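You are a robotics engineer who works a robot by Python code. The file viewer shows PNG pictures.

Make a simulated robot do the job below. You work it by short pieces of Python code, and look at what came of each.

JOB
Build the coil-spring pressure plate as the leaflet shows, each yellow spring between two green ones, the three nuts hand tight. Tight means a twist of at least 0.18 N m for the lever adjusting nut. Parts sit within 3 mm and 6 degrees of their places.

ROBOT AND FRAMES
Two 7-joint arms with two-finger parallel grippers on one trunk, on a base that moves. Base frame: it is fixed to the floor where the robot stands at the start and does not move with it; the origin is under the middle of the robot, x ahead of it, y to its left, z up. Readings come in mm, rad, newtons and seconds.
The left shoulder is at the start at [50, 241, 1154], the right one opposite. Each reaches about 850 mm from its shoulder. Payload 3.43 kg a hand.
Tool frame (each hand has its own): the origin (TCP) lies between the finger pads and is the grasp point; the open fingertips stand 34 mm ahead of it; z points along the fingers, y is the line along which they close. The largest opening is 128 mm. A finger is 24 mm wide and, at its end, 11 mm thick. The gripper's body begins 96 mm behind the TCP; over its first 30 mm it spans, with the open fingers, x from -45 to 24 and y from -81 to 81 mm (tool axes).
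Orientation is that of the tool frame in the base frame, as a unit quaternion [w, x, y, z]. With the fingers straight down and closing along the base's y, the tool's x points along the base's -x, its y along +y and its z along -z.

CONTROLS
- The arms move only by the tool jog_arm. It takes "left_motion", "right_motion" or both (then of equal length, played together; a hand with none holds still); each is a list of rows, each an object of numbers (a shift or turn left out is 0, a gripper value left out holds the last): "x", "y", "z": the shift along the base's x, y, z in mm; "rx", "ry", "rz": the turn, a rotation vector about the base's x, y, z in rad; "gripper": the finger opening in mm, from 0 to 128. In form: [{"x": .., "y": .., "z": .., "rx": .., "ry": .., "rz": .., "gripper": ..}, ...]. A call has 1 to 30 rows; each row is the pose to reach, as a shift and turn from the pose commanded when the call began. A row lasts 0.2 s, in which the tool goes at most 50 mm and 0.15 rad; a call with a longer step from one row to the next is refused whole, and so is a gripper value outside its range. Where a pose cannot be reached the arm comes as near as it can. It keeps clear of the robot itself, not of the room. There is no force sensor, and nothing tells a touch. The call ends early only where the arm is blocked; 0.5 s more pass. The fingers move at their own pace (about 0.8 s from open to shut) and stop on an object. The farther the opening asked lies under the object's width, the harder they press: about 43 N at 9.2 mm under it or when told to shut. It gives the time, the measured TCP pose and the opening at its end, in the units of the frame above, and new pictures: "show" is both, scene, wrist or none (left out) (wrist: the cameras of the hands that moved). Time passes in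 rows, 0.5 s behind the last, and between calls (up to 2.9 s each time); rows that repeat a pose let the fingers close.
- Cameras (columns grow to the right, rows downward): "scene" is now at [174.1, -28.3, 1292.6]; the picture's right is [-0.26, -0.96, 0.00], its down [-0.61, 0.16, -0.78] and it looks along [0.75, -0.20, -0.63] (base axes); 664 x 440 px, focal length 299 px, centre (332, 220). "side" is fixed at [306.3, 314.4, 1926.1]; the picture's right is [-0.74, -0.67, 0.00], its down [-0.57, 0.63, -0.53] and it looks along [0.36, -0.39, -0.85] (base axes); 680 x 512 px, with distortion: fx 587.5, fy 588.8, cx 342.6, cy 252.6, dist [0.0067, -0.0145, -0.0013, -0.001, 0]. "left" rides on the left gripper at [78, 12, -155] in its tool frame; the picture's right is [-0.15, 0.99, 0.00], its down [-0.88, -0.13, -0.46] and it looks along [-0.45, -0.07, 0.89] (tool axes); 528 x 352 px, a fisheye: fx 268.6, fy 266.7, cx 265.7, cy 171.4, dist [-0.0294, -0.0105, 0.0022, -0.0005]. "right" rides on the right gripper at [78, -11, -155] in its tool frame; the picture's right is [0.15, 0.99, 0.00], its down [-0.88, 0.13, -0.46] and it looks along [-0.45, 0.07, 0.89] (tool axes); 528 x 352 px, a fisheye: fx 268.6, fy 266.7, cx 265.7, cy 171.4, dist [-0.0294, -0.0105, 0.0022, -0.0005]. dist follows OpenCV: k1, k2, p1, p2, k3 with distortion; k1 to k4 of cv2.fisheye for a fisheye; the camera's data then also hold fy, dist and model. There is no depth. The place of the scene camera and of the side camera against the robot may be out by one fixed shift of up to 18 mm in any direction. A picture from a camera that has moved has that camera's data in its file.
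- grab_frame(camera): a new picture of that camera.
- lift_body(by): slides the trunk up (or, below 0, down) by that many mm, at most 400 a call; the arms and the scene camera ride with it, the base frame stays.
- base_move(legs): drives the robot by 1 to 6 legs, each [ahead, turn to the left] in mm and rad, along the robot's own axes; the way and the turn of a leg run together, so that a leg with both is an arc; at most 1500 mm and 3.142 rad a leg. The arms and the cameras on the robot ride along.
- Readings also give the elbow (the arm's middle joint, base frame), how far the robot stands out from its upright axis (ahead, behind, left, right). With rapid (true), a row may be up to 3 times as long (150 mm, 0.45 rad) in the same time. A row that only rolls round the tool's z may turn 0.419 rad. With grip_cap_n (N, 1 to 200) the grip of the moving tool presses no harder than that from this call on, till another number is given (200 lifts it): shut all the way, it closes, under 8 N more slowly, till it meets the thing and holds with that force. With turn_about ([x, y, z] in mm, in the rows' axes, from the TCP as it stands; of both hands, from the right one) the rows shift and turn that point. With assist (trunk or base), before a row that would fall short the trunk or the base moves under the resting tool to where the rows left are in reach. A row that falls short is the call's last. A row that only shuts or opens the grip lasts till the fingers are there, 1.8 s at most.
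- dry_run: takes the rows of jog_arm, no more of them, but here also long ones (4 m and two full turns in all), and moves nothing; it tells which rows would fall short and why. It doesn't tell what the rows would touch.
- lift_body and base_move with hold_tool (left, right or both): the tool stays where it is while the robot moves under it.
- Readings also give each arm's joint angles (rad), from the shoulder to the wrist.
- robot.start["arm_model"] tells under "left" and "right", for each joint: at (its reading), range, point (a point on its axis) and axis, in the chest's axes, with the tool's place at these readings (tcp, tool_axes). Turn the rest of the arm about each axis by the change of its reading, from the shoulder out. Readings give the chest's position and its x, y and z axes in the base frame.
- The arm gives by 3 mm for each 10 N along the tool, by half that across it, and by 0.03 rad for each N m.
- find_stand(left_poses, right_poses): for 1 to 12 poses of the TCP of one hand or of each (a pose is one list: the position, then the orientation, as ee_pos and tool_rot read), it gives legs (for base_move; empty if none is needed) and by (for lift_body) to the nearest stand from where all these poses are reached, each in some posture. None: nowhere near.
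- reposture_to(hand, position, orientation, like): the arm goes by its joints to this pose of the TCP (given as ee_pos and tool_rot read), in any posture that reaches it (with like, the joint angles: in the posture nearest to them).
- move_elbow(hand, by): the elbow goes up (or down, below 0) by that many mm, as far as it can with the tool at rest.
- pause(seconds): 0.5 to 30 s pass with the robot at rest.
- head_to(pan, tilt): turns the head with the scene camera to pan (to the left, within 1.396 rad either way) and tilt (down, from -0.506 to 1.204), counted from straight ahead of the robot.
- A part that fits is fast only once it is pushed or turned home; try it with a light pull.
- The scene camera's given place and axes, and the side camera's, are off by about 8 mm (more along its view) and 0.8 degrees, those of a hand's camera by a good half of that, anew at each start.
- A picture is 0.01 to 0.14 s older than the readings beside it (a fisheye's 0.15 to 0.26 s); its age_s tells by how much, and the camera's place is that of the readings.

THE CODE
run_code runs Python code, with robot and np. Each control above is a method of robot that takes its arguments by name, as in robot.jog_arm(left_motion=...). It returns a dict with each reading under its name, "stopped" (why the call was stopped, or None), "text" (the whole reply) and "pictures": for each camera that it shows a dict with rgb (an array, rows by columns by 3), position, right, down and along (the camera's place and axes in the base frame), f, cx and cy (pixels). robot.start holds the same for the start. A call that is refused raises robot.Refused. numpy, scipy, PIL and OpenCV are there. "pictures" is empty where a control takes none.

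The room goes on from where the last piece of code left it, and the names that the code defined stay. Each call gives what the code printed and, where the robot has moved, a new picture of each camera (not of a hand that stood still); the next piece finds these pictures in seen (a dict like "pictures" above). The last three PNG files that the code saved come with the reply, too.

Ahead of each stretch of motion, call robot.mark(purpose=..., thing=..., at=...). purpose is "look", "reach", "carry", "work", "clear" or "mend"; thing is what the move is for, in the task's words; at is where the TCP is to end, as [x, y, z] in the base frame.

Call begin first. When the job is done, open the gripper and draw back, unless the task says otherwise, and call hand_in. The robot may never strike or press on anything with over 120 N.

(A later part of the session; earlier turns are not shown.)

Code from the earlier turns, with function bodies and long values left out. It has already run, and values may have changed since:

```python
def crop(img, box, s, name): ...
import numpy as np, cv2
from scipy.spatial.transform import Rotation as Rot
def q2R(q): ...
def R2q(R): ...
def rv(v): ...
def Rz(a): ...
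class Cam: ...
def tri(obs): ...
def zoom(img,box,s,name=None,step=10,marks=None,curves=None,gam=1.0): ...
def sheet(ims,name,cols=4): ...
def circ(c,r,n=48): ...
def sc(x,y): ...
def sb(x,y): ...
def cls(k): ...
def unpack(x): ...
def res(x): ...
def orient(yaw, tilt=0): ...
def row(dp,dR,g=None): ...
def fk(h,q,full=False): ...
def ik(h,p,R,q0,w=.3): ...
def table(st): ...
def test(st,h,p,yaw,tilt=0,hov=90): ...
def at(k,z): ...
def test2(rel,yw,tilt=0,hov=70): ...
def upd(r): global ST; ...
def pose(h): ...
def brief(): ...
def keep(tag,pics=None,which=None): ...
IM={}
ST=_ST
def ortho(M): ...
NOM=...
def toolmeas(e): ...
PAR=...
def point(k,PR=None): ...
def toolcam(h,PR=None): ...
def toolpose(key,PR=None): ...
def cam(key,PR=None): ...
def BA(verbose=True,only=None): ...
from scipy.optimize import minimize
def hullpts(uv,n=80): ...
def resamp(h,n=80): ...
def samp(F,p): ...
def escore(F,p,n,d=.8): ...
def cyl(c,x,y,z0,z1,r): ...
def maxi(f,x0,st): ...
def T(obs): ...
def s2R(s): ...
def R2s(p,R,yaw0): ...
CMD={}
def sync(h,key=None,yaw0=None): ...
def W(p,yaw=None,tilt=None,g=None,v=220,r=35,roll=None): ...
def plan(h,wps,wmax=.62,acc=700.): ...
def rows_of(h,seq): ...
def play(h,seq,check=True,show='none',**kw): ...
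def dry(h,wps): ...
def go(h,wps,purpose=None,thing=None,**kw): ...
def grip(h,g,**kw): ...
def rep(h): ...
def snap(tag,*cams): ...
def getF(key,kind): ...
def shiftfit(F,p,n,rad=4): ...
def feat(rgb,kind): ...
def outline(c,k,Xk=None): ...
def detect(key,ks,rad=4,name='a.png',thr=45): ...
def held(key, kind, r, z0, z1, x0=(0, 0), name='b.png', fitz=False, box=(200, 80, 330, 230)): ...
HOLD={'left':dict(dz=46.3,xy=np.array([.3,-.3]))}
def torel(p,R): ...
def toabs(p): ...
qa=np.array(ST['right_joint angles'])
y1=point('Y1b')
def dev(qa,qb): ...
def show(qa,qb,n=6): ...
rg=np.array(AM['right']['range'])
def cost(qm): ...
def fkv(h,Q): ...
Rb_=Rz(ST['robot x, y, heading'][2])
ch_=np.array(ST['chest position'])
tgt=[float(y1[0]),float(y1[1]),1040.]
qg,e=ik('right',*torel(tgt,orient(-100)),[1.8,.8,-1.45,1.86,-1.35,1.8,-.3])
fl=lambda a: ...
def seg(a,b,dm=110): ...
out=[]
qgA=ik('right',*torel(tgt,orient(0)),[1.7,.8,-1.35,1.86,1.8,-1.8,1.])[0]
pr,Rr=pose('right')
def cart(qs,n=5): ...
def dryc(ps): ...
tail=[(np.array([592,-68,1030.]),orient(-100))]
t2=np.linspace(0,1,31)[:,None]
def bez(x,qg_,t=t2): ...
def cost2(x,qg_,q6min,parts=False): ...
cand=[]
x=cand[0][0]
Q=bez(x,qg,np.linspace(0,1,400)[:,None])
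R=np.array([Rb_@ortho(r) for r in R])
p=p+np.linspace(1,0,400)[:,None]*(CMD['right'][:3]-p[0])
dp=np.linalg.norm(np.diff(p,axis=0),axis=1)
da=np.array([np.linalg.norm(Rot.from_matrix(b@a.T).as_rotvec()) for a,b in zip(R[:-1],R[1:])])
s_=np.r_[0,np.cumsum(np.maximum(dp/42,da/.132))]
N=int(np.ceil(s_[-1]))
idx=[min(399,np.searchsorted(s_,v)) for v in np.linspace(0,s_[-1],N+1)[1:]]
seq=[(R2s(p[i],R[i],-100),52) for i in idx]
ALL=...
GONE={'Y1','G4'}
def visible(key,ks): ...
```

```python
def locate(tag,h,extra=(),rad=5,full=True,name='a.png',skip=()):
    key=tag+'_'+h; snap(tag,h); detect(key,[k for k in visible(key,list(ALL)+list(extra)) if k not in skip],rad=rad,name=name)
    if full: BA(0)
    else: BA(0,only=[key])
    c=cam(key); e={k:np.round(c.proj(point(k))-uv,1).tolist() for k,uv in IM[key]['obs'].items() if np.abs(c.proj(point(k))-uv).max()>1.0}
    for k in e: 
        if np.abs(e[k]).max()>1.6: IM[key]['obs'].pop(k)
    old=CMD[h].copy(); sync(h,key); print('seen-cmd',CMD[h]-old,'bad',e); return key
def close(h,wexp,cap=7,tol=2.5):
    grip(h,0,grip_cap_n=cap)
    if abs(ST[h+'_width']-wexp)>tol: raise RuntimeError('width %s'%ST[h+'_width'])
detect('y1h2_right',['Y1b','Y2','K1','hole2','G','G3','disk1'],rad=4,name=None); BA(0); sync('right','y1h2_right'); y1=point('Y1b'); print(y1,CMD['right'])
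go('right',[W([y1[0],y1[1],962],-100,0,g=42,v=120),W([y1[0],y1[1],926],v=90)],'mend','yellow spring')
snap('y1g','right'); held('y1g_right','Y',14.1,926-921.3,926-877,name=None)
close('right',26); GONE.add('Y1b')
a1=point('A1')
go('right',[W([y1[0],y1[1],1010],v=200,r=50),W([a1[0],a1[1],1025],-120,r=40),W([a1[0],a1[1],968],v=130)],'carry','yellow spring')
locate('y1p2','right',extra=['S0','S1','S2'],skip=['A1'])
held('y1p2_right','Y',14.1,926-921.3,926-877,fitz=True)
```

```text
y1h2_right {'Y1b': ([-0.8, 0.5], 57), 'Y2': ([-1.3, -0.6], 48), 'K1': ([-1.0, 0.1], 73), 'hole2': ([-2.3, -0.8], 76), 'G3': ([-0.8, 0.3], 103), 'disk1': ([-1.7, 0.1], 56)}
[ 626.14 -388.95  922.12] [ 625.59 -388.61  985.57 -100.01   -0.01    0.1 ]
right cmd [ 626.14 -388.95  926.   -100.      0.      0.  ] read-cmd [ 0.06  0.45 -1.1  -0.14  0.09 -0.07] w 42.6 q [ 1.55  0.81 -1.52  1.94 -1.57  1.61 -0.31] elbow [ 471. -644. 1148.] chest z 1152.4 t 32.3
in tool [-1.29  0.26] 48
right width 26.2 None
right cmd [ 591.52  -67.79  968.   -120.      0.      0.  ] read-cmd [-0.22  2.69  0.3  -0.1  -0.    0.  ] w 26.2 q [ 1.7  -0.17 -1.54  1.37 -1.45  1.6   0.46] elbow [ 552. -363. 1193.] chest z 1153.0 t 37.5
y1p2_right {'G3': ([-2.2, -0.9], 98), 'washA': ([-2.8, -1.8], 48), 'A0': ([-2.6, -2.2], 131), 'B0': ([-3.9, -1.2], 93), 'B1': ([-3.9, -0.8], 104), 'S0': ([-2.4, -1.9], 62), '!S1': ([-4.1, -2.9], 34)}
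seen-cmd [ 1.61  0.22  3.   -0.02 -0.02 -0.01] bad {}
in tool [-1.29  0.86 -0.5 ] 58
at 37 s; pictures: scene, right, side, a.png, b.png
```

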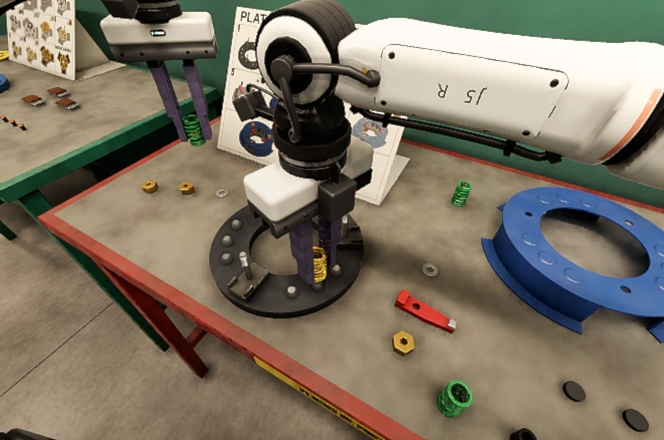

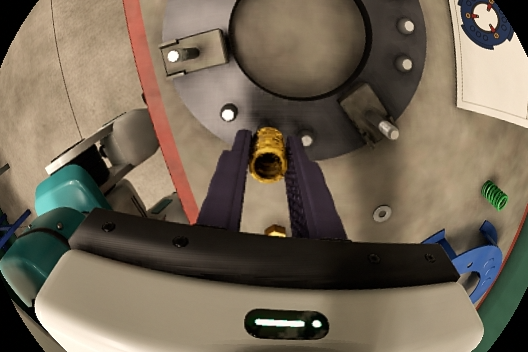

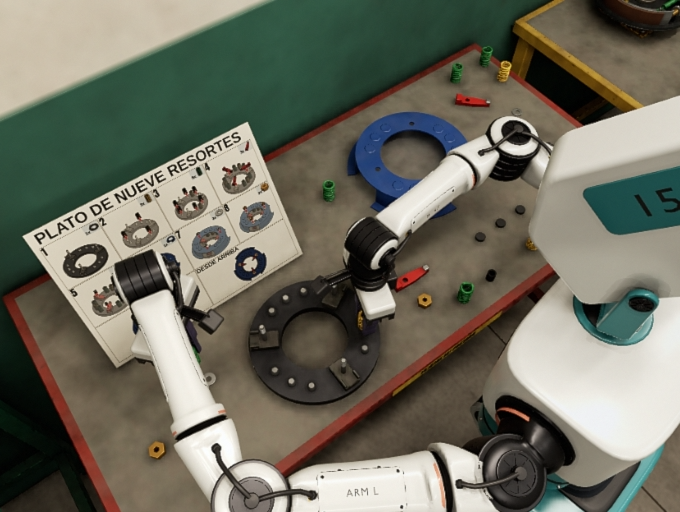

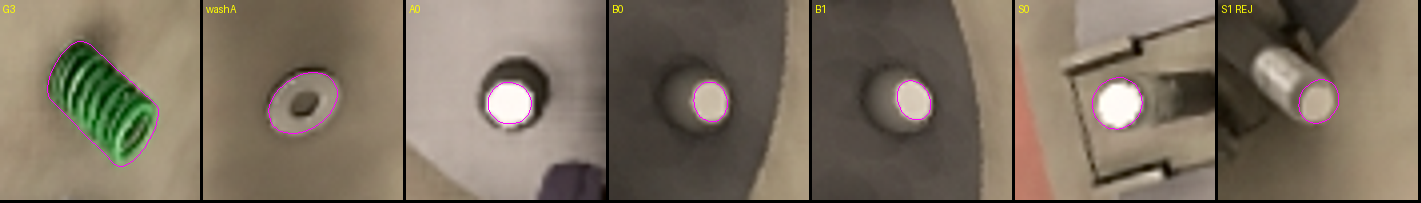

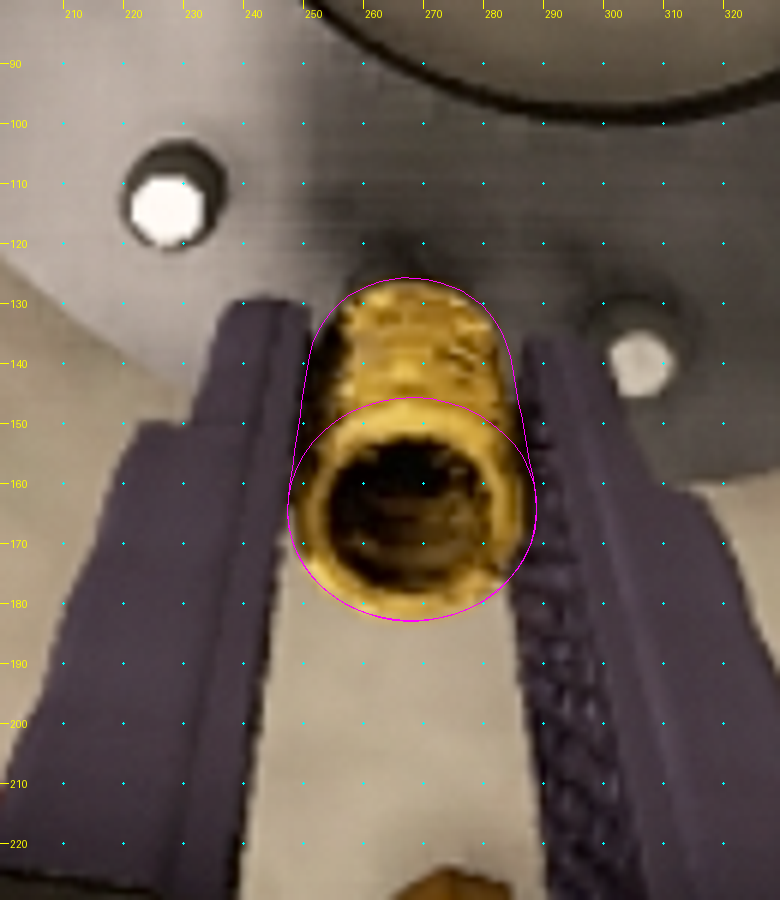

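```python
BA(1)
keys=['a_left','a_scene','y1p_left','y1p2_right','y1h_left','s_scene']; pl=PAR['plate']
cs=[(cam(q),getF(q,'D')) for q in keys]
def sc_(x):
    s=0
    for c,F in cs:
        p,n=hullpts(cyl(c,pl[0],pl[1],x[0],x[1],x[2]),300); ok=(p[:,0]>2)&(p[:,1]>2)&(p[:,0]<F.shape[1]-2); s+=escore(F,p[ok],n[ok])
        # inner edge: near side of the top circle
        P3=circ([pl[0],pl[1],x[1]],x[3],120); p,n=resamp(c.proj(P3)[:-1],120); W3=c.onz(p,x[1]); near=((W3[:,:2]-pl[:2])@(c.pos[:2]-pl[:2]))>.5*x[3]*np.linalg.norm(c.pos[:2]-pl[:2]); near&=(p[:,1]>2)
        if near.sum()>5 and np.linalg.norm(c.pos[:2]-pl[:2])>80: s+=.4*escore(F,p[near],-n[near])
    return s
print(maxi(sc_,[877,894,125,62],[1,1,.6,.6]))
```

```text
rms 0.69 566
geo [98.065, 92.19, 22.024] sd [0.13 0.17 0.05]
m_left [4.26 3.88 2.79] [ 2.82 -9.16  2.13] sd [0.31 0.58 1.24] [1.73 1.05 1.02]
m_right [-0.62  3.1  -3.37] [-0.45 -2.36  4.78] sd [0.4  0.6  1.26] [1.75 1.4  1.19]
m_scene [-4.03  7.83  0.03] [17.38 14.19 -7.35] sd [1.93 3.13 3.07] [1.54 1.4  1.16]
m_side [-0.88 -3.04 -0.47] [-1.26 -2.25 -0.7 ] sd [2.49 2.77 3.84] [1.86 1.8  1.08]
plate [655.741, 6.4, 2.947] sd [0.47 0.37 0.  ]
shift [-1.809, -5.922, -3.991] sd [1.89 1.93 4.07]
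tip [11.58, 34.249, 64.612] sd [0.16 0.93 0.35]
{'z_blk': (897.9, 1.4), 'z_dis': (881.9, 1.3), 'z_hol': (926.5, 1.5), 'z_lev': (886.8, 1.3), 'z_nut': (890.2, 1.3), 'z_peg': (906.2, 1.3), 'z_spr': (922.1, 1.3), 'z_stud': (963.7, 1.3), 'z_was': (878.8, 1.4)}
s_scene {'washC': [1.3, -0.7]}
s_left {'Y2': [-1.2, -0.4]}
(array([876.23, 893.63, 125.57,  63.86]), 261.96081551747295)
at 37 s; pictures: none, as the robot has not moved
```

```python
def ZP(): return PAR['z_peg'][0]-12.5
def ZS(): return PAR['z_spr'][0]
def setdown(h,tgt,off,thing,g=40,v=55,lead=10,purpose='carry'):
    # tgt: where the tool-frame point off is to end
    s=CMD[h].copy(); s[5]=0; R=s2R(s); p=np.array(tgt,float)-R@np.array(off,float)
    z0=CMD[h][2]
    go(h,[W([p[0],p[1],max(p[2]+1,z0-lead)],s[3],s[4],v=v,r=4),W(p,v=v)],purpose,thing)
    if g: robot.mark(purpose='clear',thing=thing,at=fl(p)); grip(h,g)
    return p
a1=point('A1'); CMD['right'][4]=CMD['right'][4]
_s=CMD['right'].copy()
def setdown(h,tgt,off,thing,yaw,tilt=0,g=40,v=55,lead=7,purpose='carry'):
    p=np.array(tgt,float)-orient(yaw,tilt)@np.array(off,float); z0=CMD[h][2]
    go(h,[W([p[0],p[1],max(p[2]+1,z0-lead)],yaw,tilt,v=v,r=3),W(p,v=v)],purpose,thing)
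    if g: robot.mark(purpose='clear',thing=thing,at=fl(p)); grip(h,g)
    return p
p=setdown('right',[a1[0],a1[1],ZP()+.3],[-1.2,.6,48.6],'yellow spring',-120)
y2=point('Y2')
go('right',[W([p[0],p[1],1005],v=170,r=25),W([y2[0],y2[1],1005],-135,g=44,r=20),W([y2[0],y2[1],972],v=120)],'reach','yellow spring')
GONE.add('A1')
locate('y2h','right')
```

```text
right cmd [ 591.26  -66.08  942.65 -120.      0.      0.  ] read-cmd [-0.36 -0.22  0.15 -0.16  0.11  0.2 ] w 26.3 q [ 1.66 -0.17 -1.58  1.39 -1.48  1.56  0.47] elbow [ 553. -365. 1180.] chest z 1154.2 t 38.3
right width 38.4 None
Traceback (most recent call last):
  File "code39", line 20, in <module>
    go('right',[W([p[0],p[1],1005],v=170,r=25),W([y2[0],y2[1],1005],-135,g=44,r=20),W([y2[0],y2[1],972],v=120)],'reach','yellow spring')
    ~~^^^^^^^^^^^^^^^^^^^^^^^^^^^^^^^^^^^^^^^^^^^^^^^^^^^^^^^^^^^^^^^^^^^^^^^^^^^^^^^^^^^^^^^^^^^^^^^^^^^^^^^^^^^^^^^^^^^^^^^^^^^^^^^^^^
  File "code17", line 53, in go
    r=play(h,plan(h,wps),**kw); rep(h); return r
  File "code17", line 45, in play
    if 'every row' not in t: raise RuntimeError(t)
                             ^^^^^^^^^^^^^^^^^^^^^
RuntimeError: right hand would fall short: row 13 (row 13: joint 4 at its end (1 is at the shoulder); short by 9.0 mm and 0.0 rad; the last pose is in reach with the trunk moved by -50.0 mm; with assist the robot looks for a place from which the rows are in reach)
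at 39 s; pictures: scene, right, side
```

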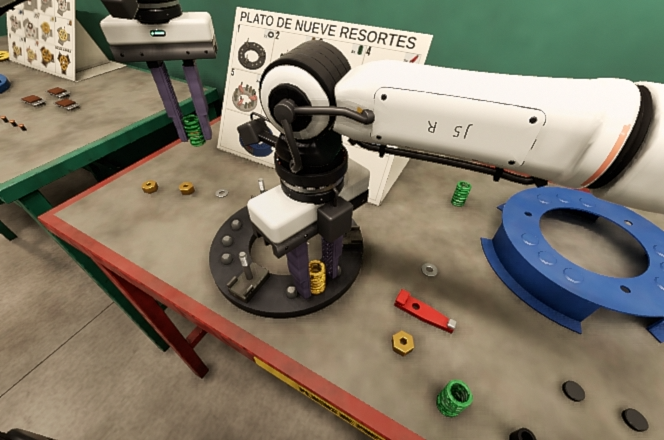

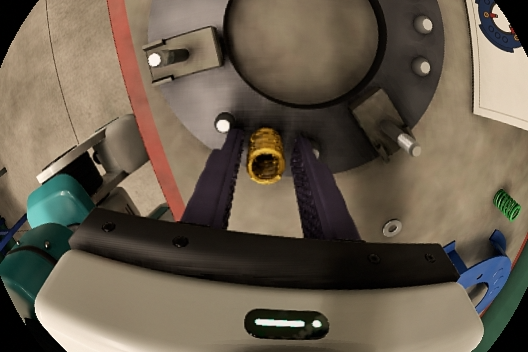

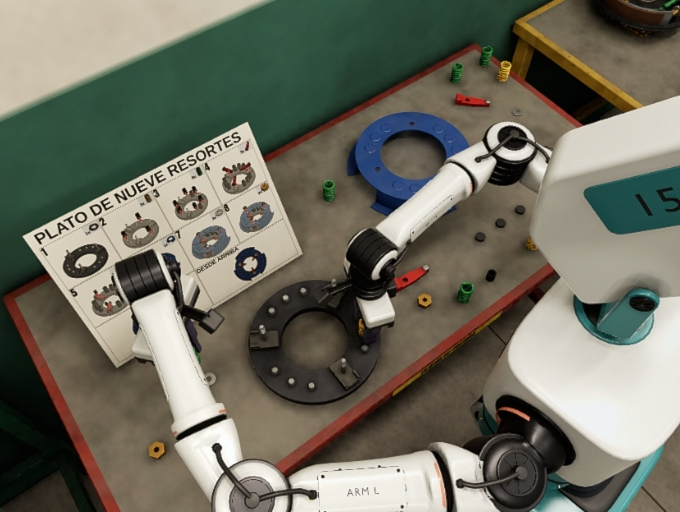

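```python
def sprgrasp(k,yaw,tilt):
    c=point(k); return np.array([c[0],c[1],ZS()-16])-orient(yaw,tilt)@[0,0,20]
g=sprgrasp('Y2',-45,-9)
wp=[W([p[0],p[1],1005],v=170,r=25),W([g[0],g[1],1005],-45,-9,g=44,r=20),W([g[0],g[1],972],v=120)]
print(dry('right',wp+[W(g)]))
go('right',wp,'reach','yellow spring')
GONE.add('A1')
locate('y2h','right')
```

```text
every row is in reach
right cmd [ 467.86 -462.46  972.    -45.     -9.      0.  ] read-cmd [-3.66  1.06 -3.7  -0.21 -0.31 -0.02] w 44.6 q [ 1.48  1.38 -1.26  2.41 -1.26  1.69 -1.33] elbow [ 316. -727. 1154.] chest z 1151.7 t 42.4
y2h_right {'Y2': ([0.3, -0.7], 48), 'G': ([1.5, -0.9], 100), 'K1': ([0.9, -1.4], 71), 'disk1': ([1.2, -0.3], 61), 'nut1': ([1.0, -0.5], 126), 'lev1': ([0.8, -0.2], 130), 'washA': ([1.1, 0.1], 58)}
seen-cmd [-3.02  0.54 -4.49 -0.14 -0.22 -0.1 ] bad {}
at 42 s; pictures: scene, right, side, a.png
```

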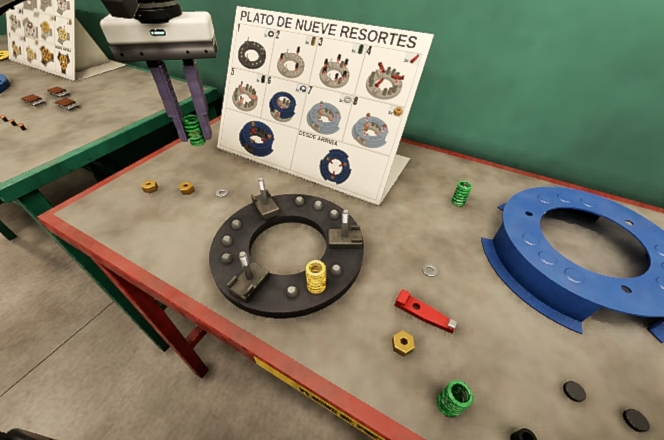

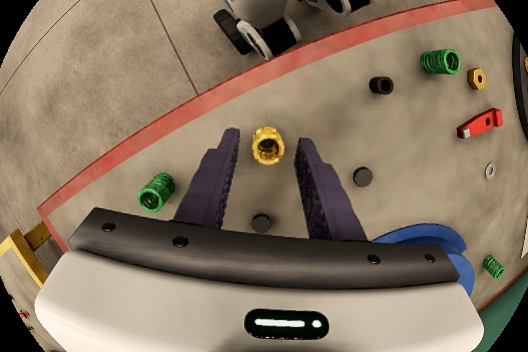

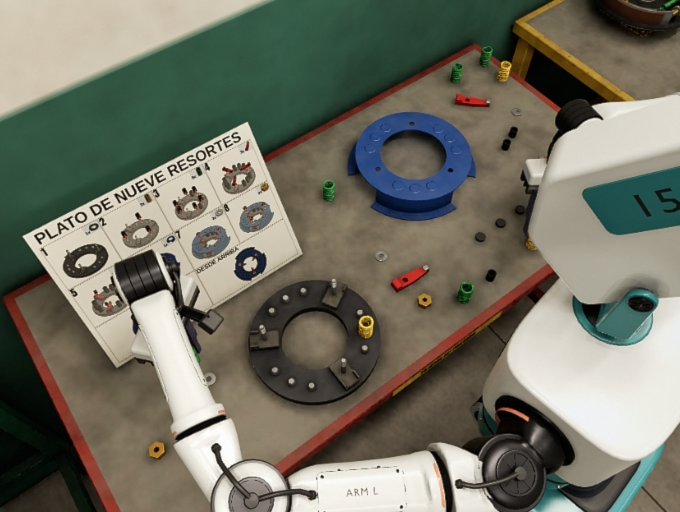

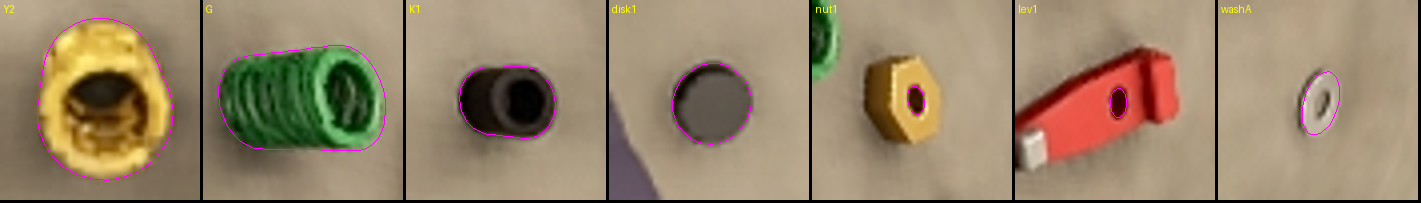

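```python
def heldw(key,kind,r,hgt,b0,name='b.png',fitz=False,box=(200,80,330,230),rx=4.5):
    c=cam(key); F=getF(key,kind)
    f=lambda x:escore(F,*hullpts(cyl(c,x[0],x[1],x[2] if fitz else b0[2],(x[2] if fitz else b0[2])+hgt,r)))
    best=max([(f([a,b,b0[2]]),a,b) for a in np.arange(-rx,rx+.1,1.5)+b0[0] for b in np.arange(-rx,rx+.1,1.5)+b0[1]])
    x,s=maxi(f,list(best[1:])+([b0[2]] if fitz else []),[.7,.7]+([1.5] if fitz else [])); b=np.array([x[0],x[1],x[2] if fitz else b0[2]])
    p,n=hullpts(cyl(c,b[0],b[1],b[2],b[2]+hgt,r))
    if name: zoom(IM[key]['p']['rgb'],box,4,name,curves=[np.vstack([p,p[:1]]),c.proj(circ(b+[0,0,hgt],r))],gam=.8)
    pt,Rt=toolpose(key); off=Rt.T@(b-pt); print('bottom',b,'in tool',off,'score',round(s)); return off
def pickspring(h,k,yaw,tilt,thing,purpose='reach'):
    g=sprgrasp(k,yaw,tilt)
    go(h,[W([g[0],g[1],min(CMD[h][2]-6,962)],yaw,tilt,v=110,r=4),W(g,v=90)],purpose,thing)
    key=locate(k+'g',h,full=False,name=None)
    if k not in IM[key]['obs']: raise RuntimeError('spring not seen between the fingers')
    pt,Rt=toolpose(key); off=Rt.T@(point(k)-[0,0,44.5]-pt); print('off',off)
    if abs(off[1])>4.5 or abs(off[0]-(orient(yaw,tilt).T@(point(k)-[0,0,44.5]-g))[0])>4: raise RuntimeError('off centre')
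    close(h,26); GONE.add(k); off[1]=0; HOLD[h]=dict(off=off,kind=k[0]); return CMD[h][:3].copy()
g=pickspring('right','Y2',-45,-9,'yellow spring')
go('right',[W([g[0],g[1],985],v=170,r=35),W([520,-400,1030],-70)],'carry','yellow spring')
def turnbase(hd,purpose,thing,h,ahead=0):
    b=ST['robot x, y, heading']; da=np.radians(hd)-b[2]; b0=np.array([b[0],b[1],0])
    robot.mark(purpose=purpose,thing=thing,at=fl(b0+Rz(da)@(CMD[h][:3]-b0)))
    r=upd(robot.base_move(legs=[[ahead,float(da)]])); print(ST['robot x, y, heading'],ST['stopped'],ST['clock'])
    for hh in CMD: CMD[hh]=R2s(*pose(hh),CMD[hh][3]+np.degrees(da))
    print(CMD)
turnbase(21,'carry','yellow spring','right')
b1=point('B1'); ph=b1+[0,0,13]-orient(-110,-9)@HOLD['right']['off']; print(ph)
print(dry('right',[W([ph[0],ph[1],1035],-110,-9),W(ph),W(ph-[0,0,25])]))
```

```text
right cmd [ 467.73 -462.39  926.2   -45.     -9.      0.  ] read-cmd [ 0.07  0.89  0.9  -0.05  0.52  0.08] w 44.6 q [ 1.38  1.39 -1.33  2.43 -1.41  1.6  -1.35] elbow [ 314. -729. 1139.] chest z 1151.8 t 43.4
Y2g_right {'Y2': ([1.1, 0.2], 46), 'G': ([1.4, -0.2], 95), 'K1': ([1.1, -0.4], 71), 'disk1': ([1.3, 0.4], 56), 'nut1': ([1.0, -0.0], 120), 'lev1': ([0.8, -0.2], 115), 'washA': ([0.8, 0.5], 61)}
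seen-cmd [-0.04 -0.35  0.55 -0.13  0.45  0.06] bad {}
off [-3.94  0.22 48.76]
right width 26.3 None
right cmd [ 520.   -400.   1030.    -70.     -8.55    0.06] read-cmd [ 1.    0.8   0.7   0.16 -0.1  -0.08] w 26.3 q [ 1.61  1.05 -1.2   2.24 -1.2   1.76 -0.71] elbow [ 408. -691. 1170.] chest z 1156.9 t 46.9
[210.0, -177.6, 0.359] None 48.8
{'left': array([ 551.6 ,  382.6 , 1039.8 ,   52.72,   -0.1 ,    0.31]), 'right': array([ 582.  , -262.3 , 1030.7 ,  -46.79,   -8.83,    0.18])}
[750.64 -16.11 968.34]
every row is in reach
at 49 s; pictures: scene, right, left, side
```

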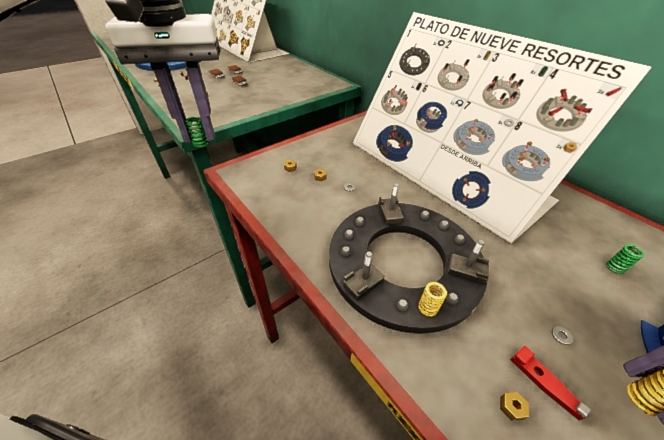

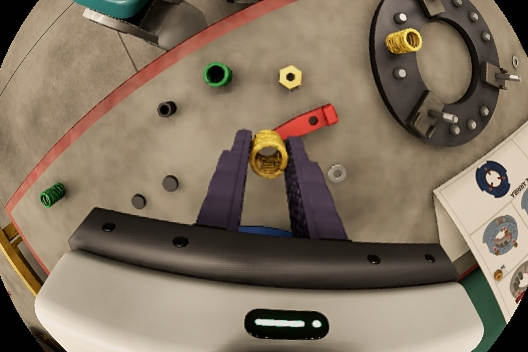

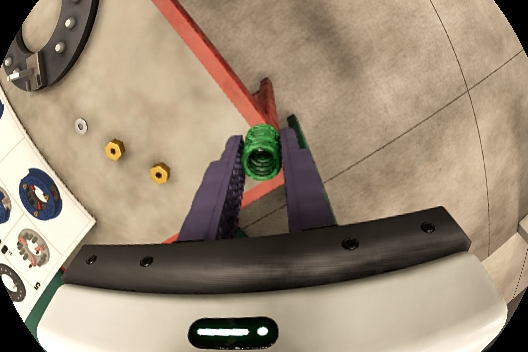

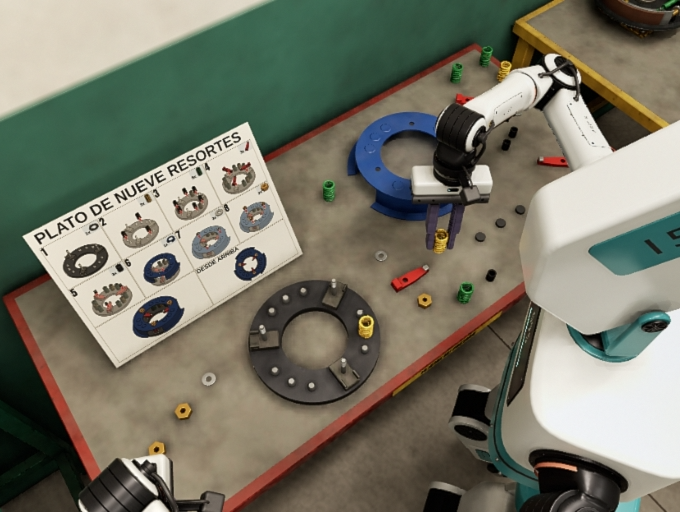

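```python
def hover_peg(h,peg,yaw,tilt,thing,pre=(),zc=1032):
    off=HOLD[h]['off']; ph=point(peg)+[0,0,12]-orient(yaw,tilt)@off
    go(h,list(pre)+[W([ph[0],ph[1],zc],yaw,tilt,r=40),W(ph,v=130)],'carry',thing)
    key=locate(peg+'p',h,extra=['S0','S1','S2'],skip=[peg]); pt,Rt=toolpose(key)
    o=heldw(key,HOLD[h]['kind'],14.1 if HOLD[h]['kind']=='Y' else 13.6,44.4,pt+Rt@off); HOLD[h]['off2']=o
    print('bottom - peg',(pt+Rt@o-point(peg)))
hover_peg('right','B1',-110,-9,'yellow spring')
```

```text
right cmd [ 750.64  -16.11  967.34 -110.     -9.      0.  ] read-cmd [ 2.16  1.91 -0.04 -0.01  0.28 -0.06] w 26.3 q [ 1.6   0.24 -1.47  1.2  -1.59  1.53  0.09] elbow [ 646. -334. 1166.] chest z 1154.7 t 51.5
B1p_right {'B0': ([0.2, -0.6], 95), 'B2': ([0.3, 0.4], 109), 'C0': ([1.8, 0.5], 125), 'C1': ([1.9, 0.4], 122), 'C2': ([1.9, -0.1], 125), 'S0': ([1.3, -0.2], 60), 'S2': ([0.5, 1.4], 59)}
seen-cmd [ 1.36  1.63  2.22  0.08  0.23 -0.21] bad {}
bottom [753.62 -11.3  920.77] in tool [-3.94  0.61 48.76] score 61
bottom - peg [ 1.73  1.36 14.39]
at 51 s; pictures: scene, right, side, a.png, b.png
```

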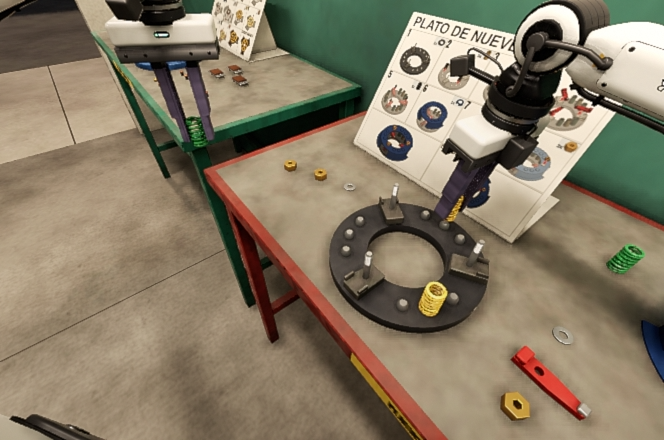

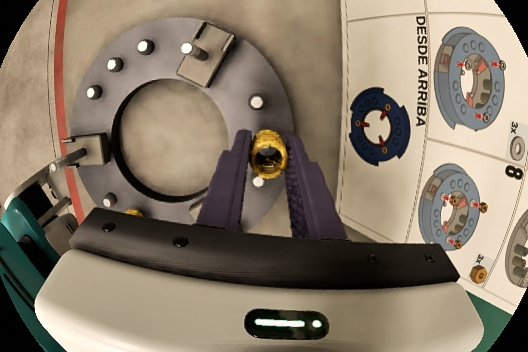

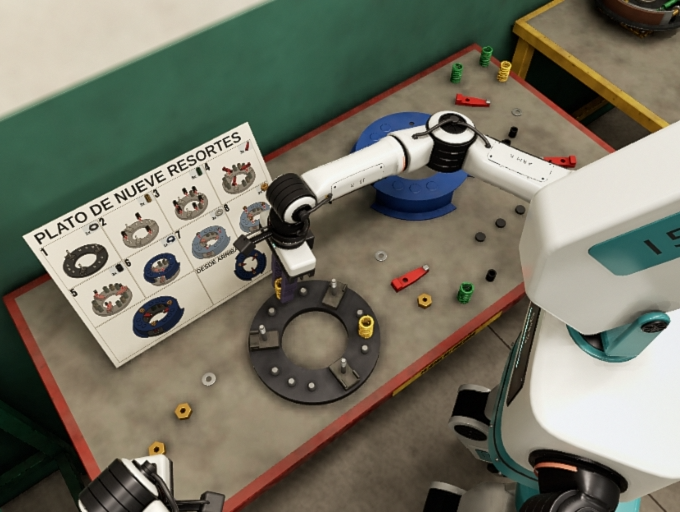

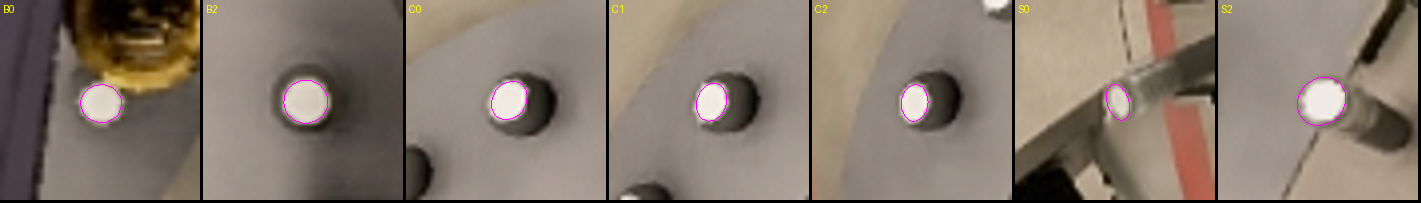

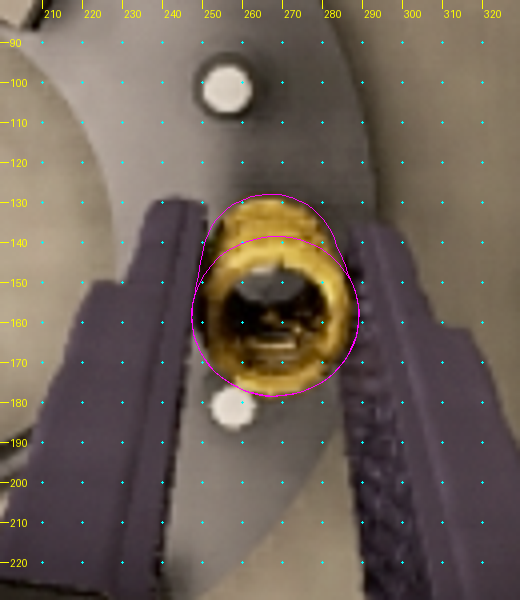

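```python
def seat(h,peg,yaw,tilt,thing,g=40):
    pg=point(peg); off=(HOLD[h]['off']+HOLD[h]['off2'])/2
    p=setdown(h,[pg[0],pg[1],ZP()+.2],off,thing,yaw,tilt,g=g); GONE.add(peg); return p
def tospring(h,k,yaw,tilt,thing,pre,zc=1005,zh=974):
    g=sprgrasp(k,yaw,tilt); wp=list(pre)+[W([g[0],g[1],zc],yaw,tilt,g=44,r=25),W([g[0],g[1],zh],v=120)]
    t=dry(h,wp+[W(g)])
    if 'every' not in t: raise RuntimeError(t)
    go(h,wp,'reach',thing); locate(k+'h',h)
p=seat('right','B1',-110,-9,'yellow spring')
tospring('right','Y3',-205,-19,'yellow spring',[W([p[0],p[1],1012],v=170,r=25),W([735,-150,1020],-126,-11,r=80)])
```

```text
right cmd [ 750.32  -16.07  942.86 -110.     -9.      0.  ] read-cmd [-1.82  0.77  0.94  0.24 -0.51  0.24] w 26.4 q [ 1.56  0.26 -1.49  1.25 -1.63  1.48  0.12] elbow [ 649. -336. 1154.] chest z 1155.1 t 52.3
right width 40.4 None
right cmd [ 796.47 -842.02  974.   -205.    -19.      0.  ] read-cmd [-3.27 -0.78 -0.5  -0.32 -0.11 -0.04] w 44.3 q [ 1.45  1.61 -1.27  0.86 -1.69  1.37  0.04] elbow [ 455. -676. 1160.] chest z 1154.3 t 58.2
Y3h_right {'Y3': ([-4.1, 3.0], 52), 'G5': ([-2.2, 0.8], 97), 'G6': ([-2.4, 0.5], 97), 'lev3': ([-2.2, 0.8], 104), 'hole2': ([0.1, -1.0], 72)}
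seen-cmd [-3.55 -1.57  0.24 -0.38 -0.16 -0.13] bad {}
at 58 s; pictures: scene, right, side, a.png
```

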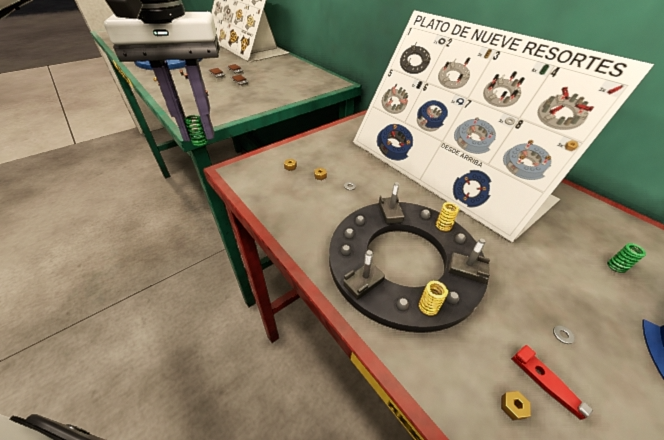

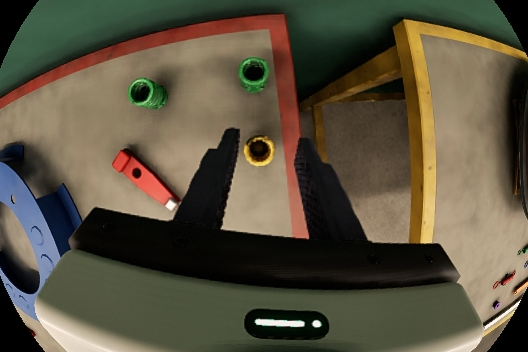

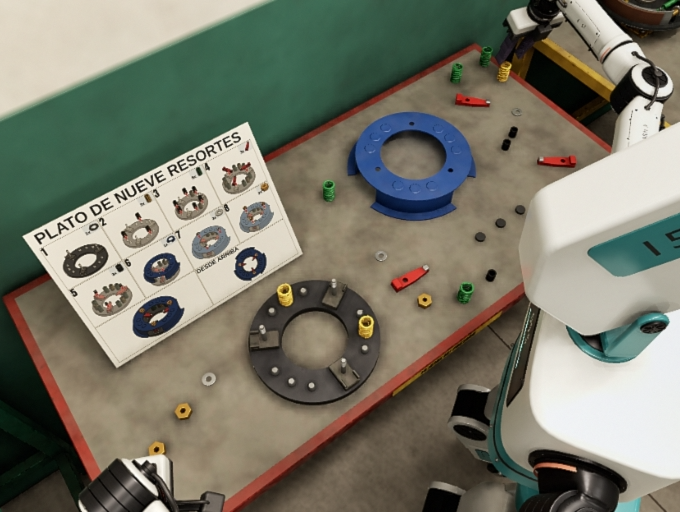

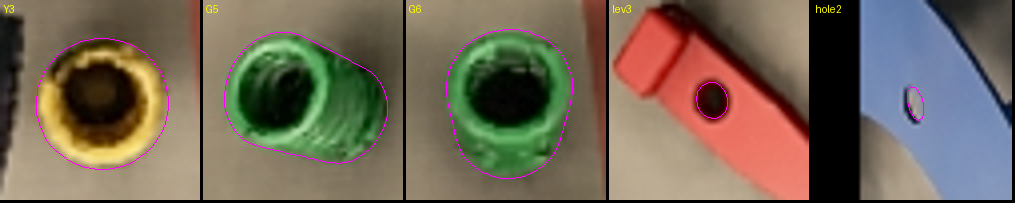

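```python
IM['Y3h_right']['obs'].pop('hole2',None)
g=pickspring('right','Y3',-205,-19,'yellow spring')
hover_peg('right','C1',-135,-19,'yellow spring',pre=[W([g[0]-4,g[1]+2,1015],v=190,r=45)])
```

```text
right cmd [ 794.97 -838.96  925.31 -205.    -19.      0.  ] read-cmd [ 0.43  1.56 -2.81  0.25  0.15  0.47] w 44.3 q [ 1.33  1.62 -1.39  0.89 -1.55  1.21  0.07] elbow [ 455. -677. 1157.] chest z 1154.3 t 59.1
Y3g_right {'Y3': ([-0.8, -1.6], 36), 'G5': ([1.8, 1.1], 90), 'G6': ([-0.5, 1.7], 85), 'lev3': ([1.2, -0.9], 90)}
seen-cmd [0.55 0.53 0.65 0.27 0.13 0.4 ] bad {}
off [-9.65  0.42 47.5 ]
right width 26.3 None
right cmd [ 619.63   94.62  966.29 -135.    -19.      0.  ] read-cmd [ 0.77 -0.12 -3.39  0.11 -0.21 -0.  ] w 26.3 q [ 1.56 -0.02 -1.44  1.44 -1.88  1.52  1.02] elbow [ 618. -254. 1151.] chest z 1149.0 t 67.5
C1p_right {'B0': ([-1.6, 0.2], 87), 'B2': ([-1.6, 0.6], 88), 'C0': ([-1.6, 0.8], 99), 'S2': ([-2.4, 0.5], 56)}
seen-cmd [ 2.07 -1.1  -2.06  0.2  -0.2   0.07] bad {}
bottom [626.92  97.63 916.21] in tool [-9.57  0.74 47.53] score 72
bottom - peg [ 3.05 -1.61  9.98]
at 67 s; pictures: scene, right, side, a.png, b.png
```

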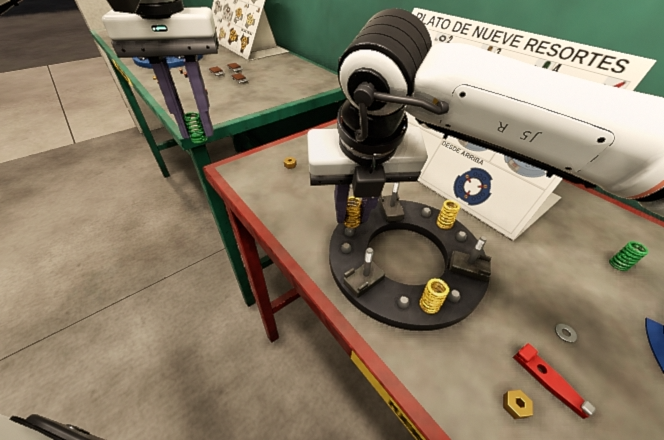

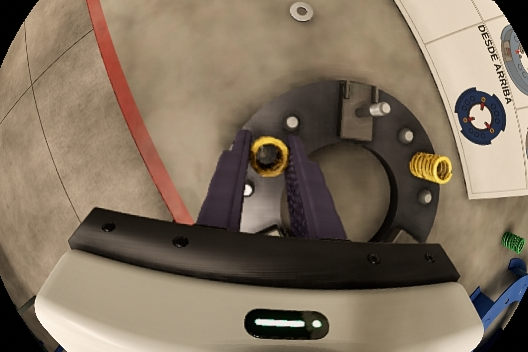

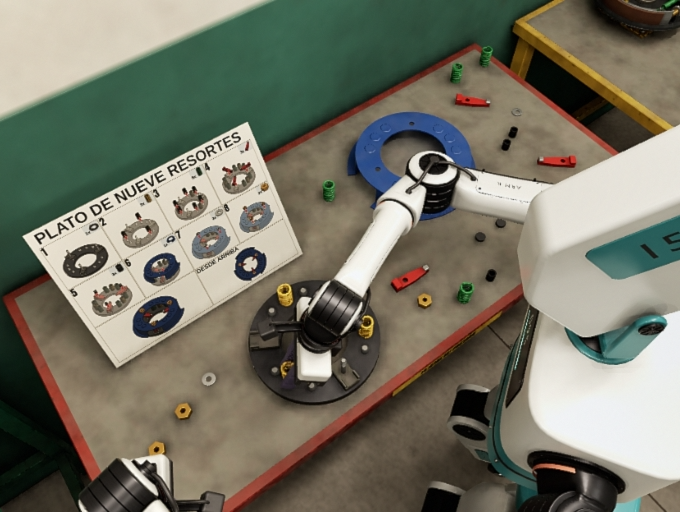

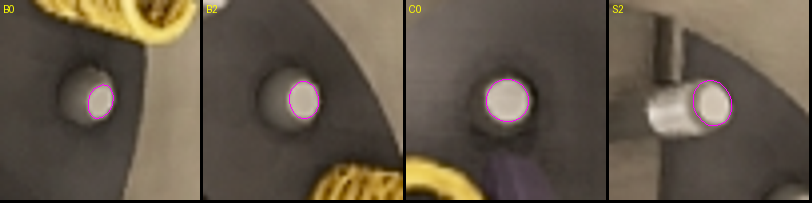

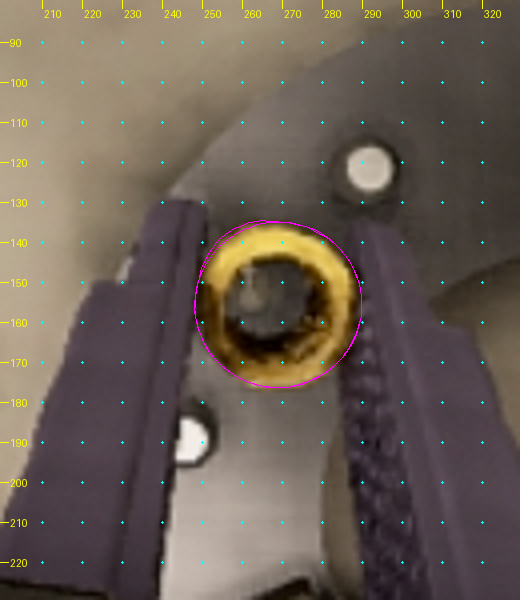

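```python
p=seat('right','C1',-135,-19,'yellow spring')
tospring('right','G',-160,13,'green spring',[W([p[0],p[1],1015],v=170,r=25),W([575,-20,1020],-142,-10,r=50)],zc=1010)
HOLD['left']=dict(off=np.array([.5,0,46.]),kind='G')
sync('left')
hover_peg('left','C0',2,0,'green spring')
```

```text
right cmd [ 619.09   94.98  941.98 -135.    -19.      0.  ] read-cmd [-1.09  0.72 -0.38  0.09 -0.26  0.15] w 26.2 q [ 1.53 -0.03 -1.47  1.45 -1.92  1.49  1.04] elbow [ 622. -252. 1135.] chest z 1149.0 t 68.1
right width 40.1 None
right cmd [ 503.38 -258.49  974.   -160.     13.      0.  ] read-cmd [-1.38  0.49  0.1  -0.16  0.02 -0.18] w 44.2 q [ 1.62  0.9  -1.4   2.38 -1.17  1.7   1.53] elbow [ 614. -529. 1163.] chest z 1148.9 t 71.8
Gh_right {'G': ([-0.4, 1.7], 92), 'disk1': ([0.7, 1.2], 62), 'disk2': ([0.8, 1.3], 60), 'disk3': ([0.8, 1.3], 62), 'nut1': ([-1.3, 0.9], 101), 'lev2': ([0.5, 0.7], 102)}
seen-cmd [-0.94 -0.34 -2.66 -0.23  0.06 -0.16] bad {}
left cmd [661.33 104.39 964.75   2.     0.     0.  ] read-cmd [ 0.77  0.91  0.75 -0.05 -0.11  0.  ] w 26.3 q [ 1.69  0.41 -1.58  1.38 -1.47  1.63 -2.49] elbow [ 406.  263. 1178.] chest z 1147.5 t 74.2
C0p_left {'lev1': ([2.0, -1.3], 135), 'washA': ([1.4, -1.6], 69), 'A0': ([2.1, -0.6], 130), 'A2': ([1.7, -1.4], 113), 'B0': ([1.0, -2.0], 113), 'C2': ([0.8, -0.2], 134), 'S0': ([1.9, -0.2], 64), '!S1': ([1.8, -1.3], 44)}
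seen-cmd [ 0.79  0.18  2.81  0.04 -0.06 -0.13] bad {}
bottom [660.52 103.9  921.56] in tool [ 1.58 -0.51 46.  ] score 73
bottom - peg [-0.29 -0.47 14.97]
at 74 s; pictures: scene, right, left, side, a.png, b.png
```

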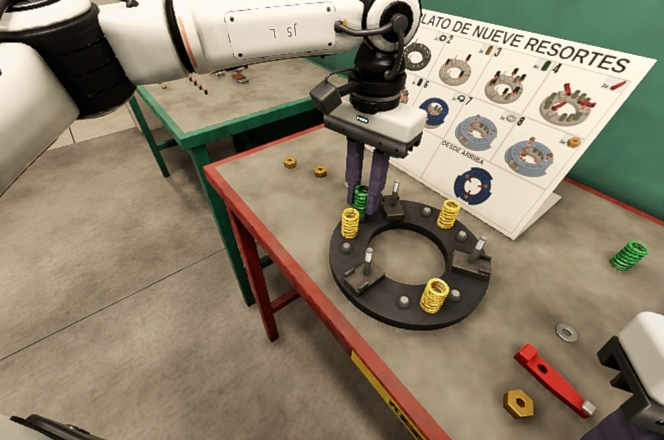

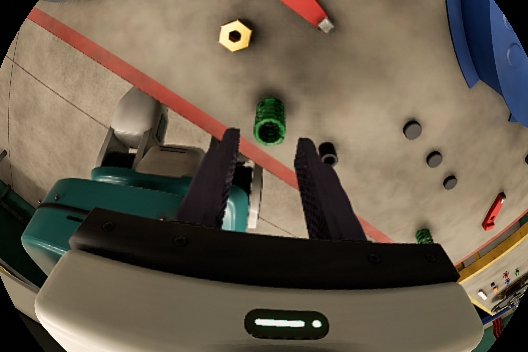

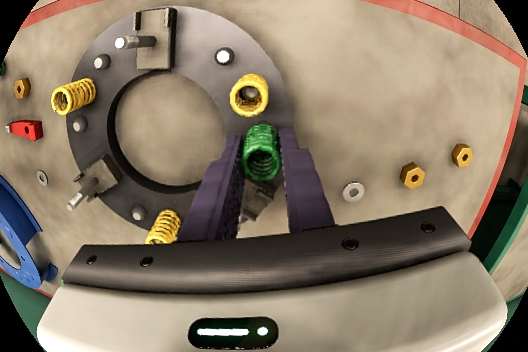

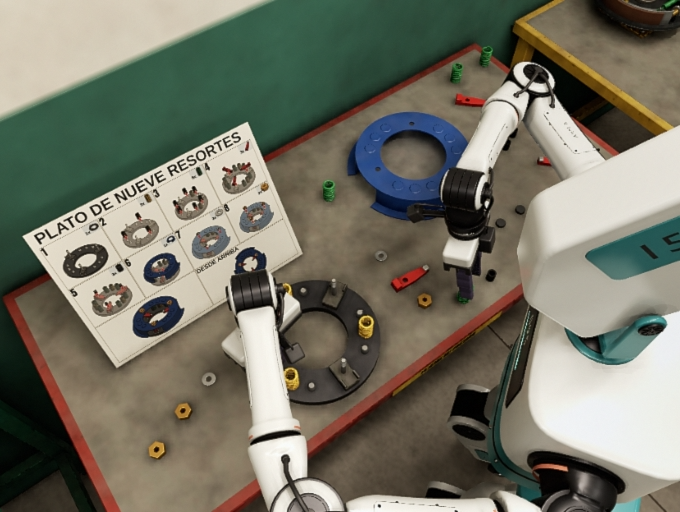

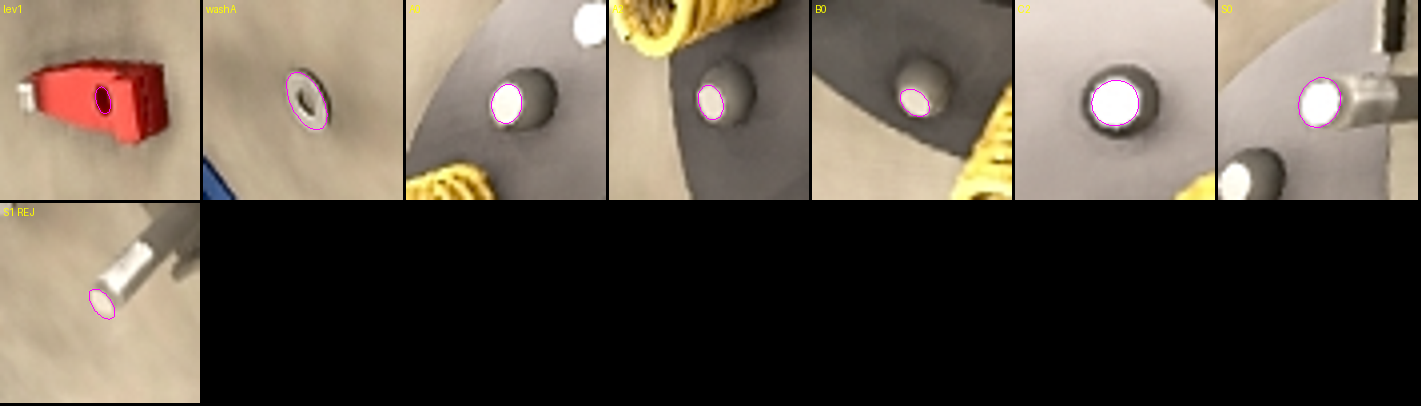

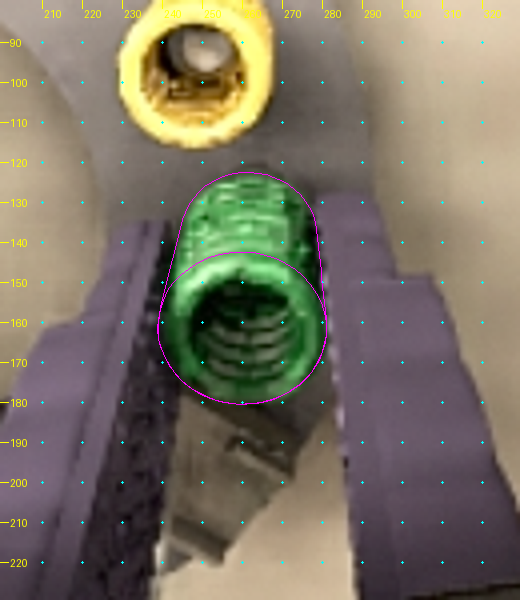

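```python
p=seat('left','C0',2,0,'green spring')
go('left',[W([p[0],p[1],1010],v=170,r=30),W([585,330,1050],20,0)],'clear','green spring')
g=pickspring('right','G',-160,13,'green spring')
hover_peg('right','A2',-207,13,'green spring',pre=[W([g[0],g[1],1010],v=190,r=45)],zc=1020)
```

```text
left cmd [661.84 104.66 940.29   2.     0.     0.  ] read-cmd [0.66 0.34 1.01 0.06 0.23 0.11] w 26.0 q [ 1.65  0.41 -1.6   1.4  -1.5   1.59 -2.48] elbow [ 406.  262. 1169.] chest z 1148.5 t 75.1
left width 40.3 None
left cmd [ 585.  330. 1050.   20.    0.    0.] read-cmd [-0.6   0.2  -4.   -0.3   0.13  0.09] w 40.3 q [ 1.82  0.84 -1.54  1.3  -1.47  1.83 -2.69] elbow [ 294.  341. 1206.] chest z 1148.8 t 78.3
right cmd [ 503.31 -258.43  926.23 -160.     13.      0.  ] read-cmd [-0.51  1.53  0.77  0.29  0.18 -0.03] w 44.2 q [ 1.52  0.9  -1.48  2.4  -1.33  1.64  1.51] elbow [ 615. -537. 1138.] chest z 1148.8 t 79.3
Gg_right {'G': ([0.6, 1.7], 58), 'disk1': ([0.4, 1.1], 64), 'disk2': ([0.3, 1.1], 61), 'disk3': ([0.2, 0.9], 62), 'nut1': ([-1.0, -0.9], 80), 'lev2': ([-0.0, 0.4], 94)}
seen-cmd [-0.51  1.43 -0.17  0.29  0.15  0.01] bad {'G': [-1.1, -0.5]}
off [ 6.48  1.49 47.6 ]
right width 26.0 None
right cmd [ 627.15  -87.96  966.43 -207.     13.      0.  ] read-cmd [-0.15 -0.44  1.17 -0.01 -0.02  0.05] w 26.0 q [ 1.64  0.49 -1.52  1.68 -1.29  1.55  2.03] elbow [ 648. -412. 1172.] chest z 1150.6 t 84.3
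A2p_right {'K1': ([0.1, -0.0], 104), 'disk1': ([0.4, 0.6], 70), 'nut1': ([0.6, 0.6], 114), 'lev1': ([0.7, 0.8], 104), 'washA': ([1.1, 0.3], 119), 'B0': ([0.3, 0.9], 134), 'B2': ([-0.6, 1.4], 79), 'C2': ([-0.0, 1.5], 83), '!S1': ([1.2, 3.9], 31), 'S2': ([-0.6, 2.3], 70)}
seen-cmd [ 1.29  0.19  0.7  -0.04 -0.06  0.14] bad {}
bottom [623.12 -85.41 919.29] in tool [ 5.05  0.2  47.92] score 58
bottom - peg [ 0.01  0.52 12.  ]
at 84 s; pictures: scene, right, left, side, a.png, b.png
```

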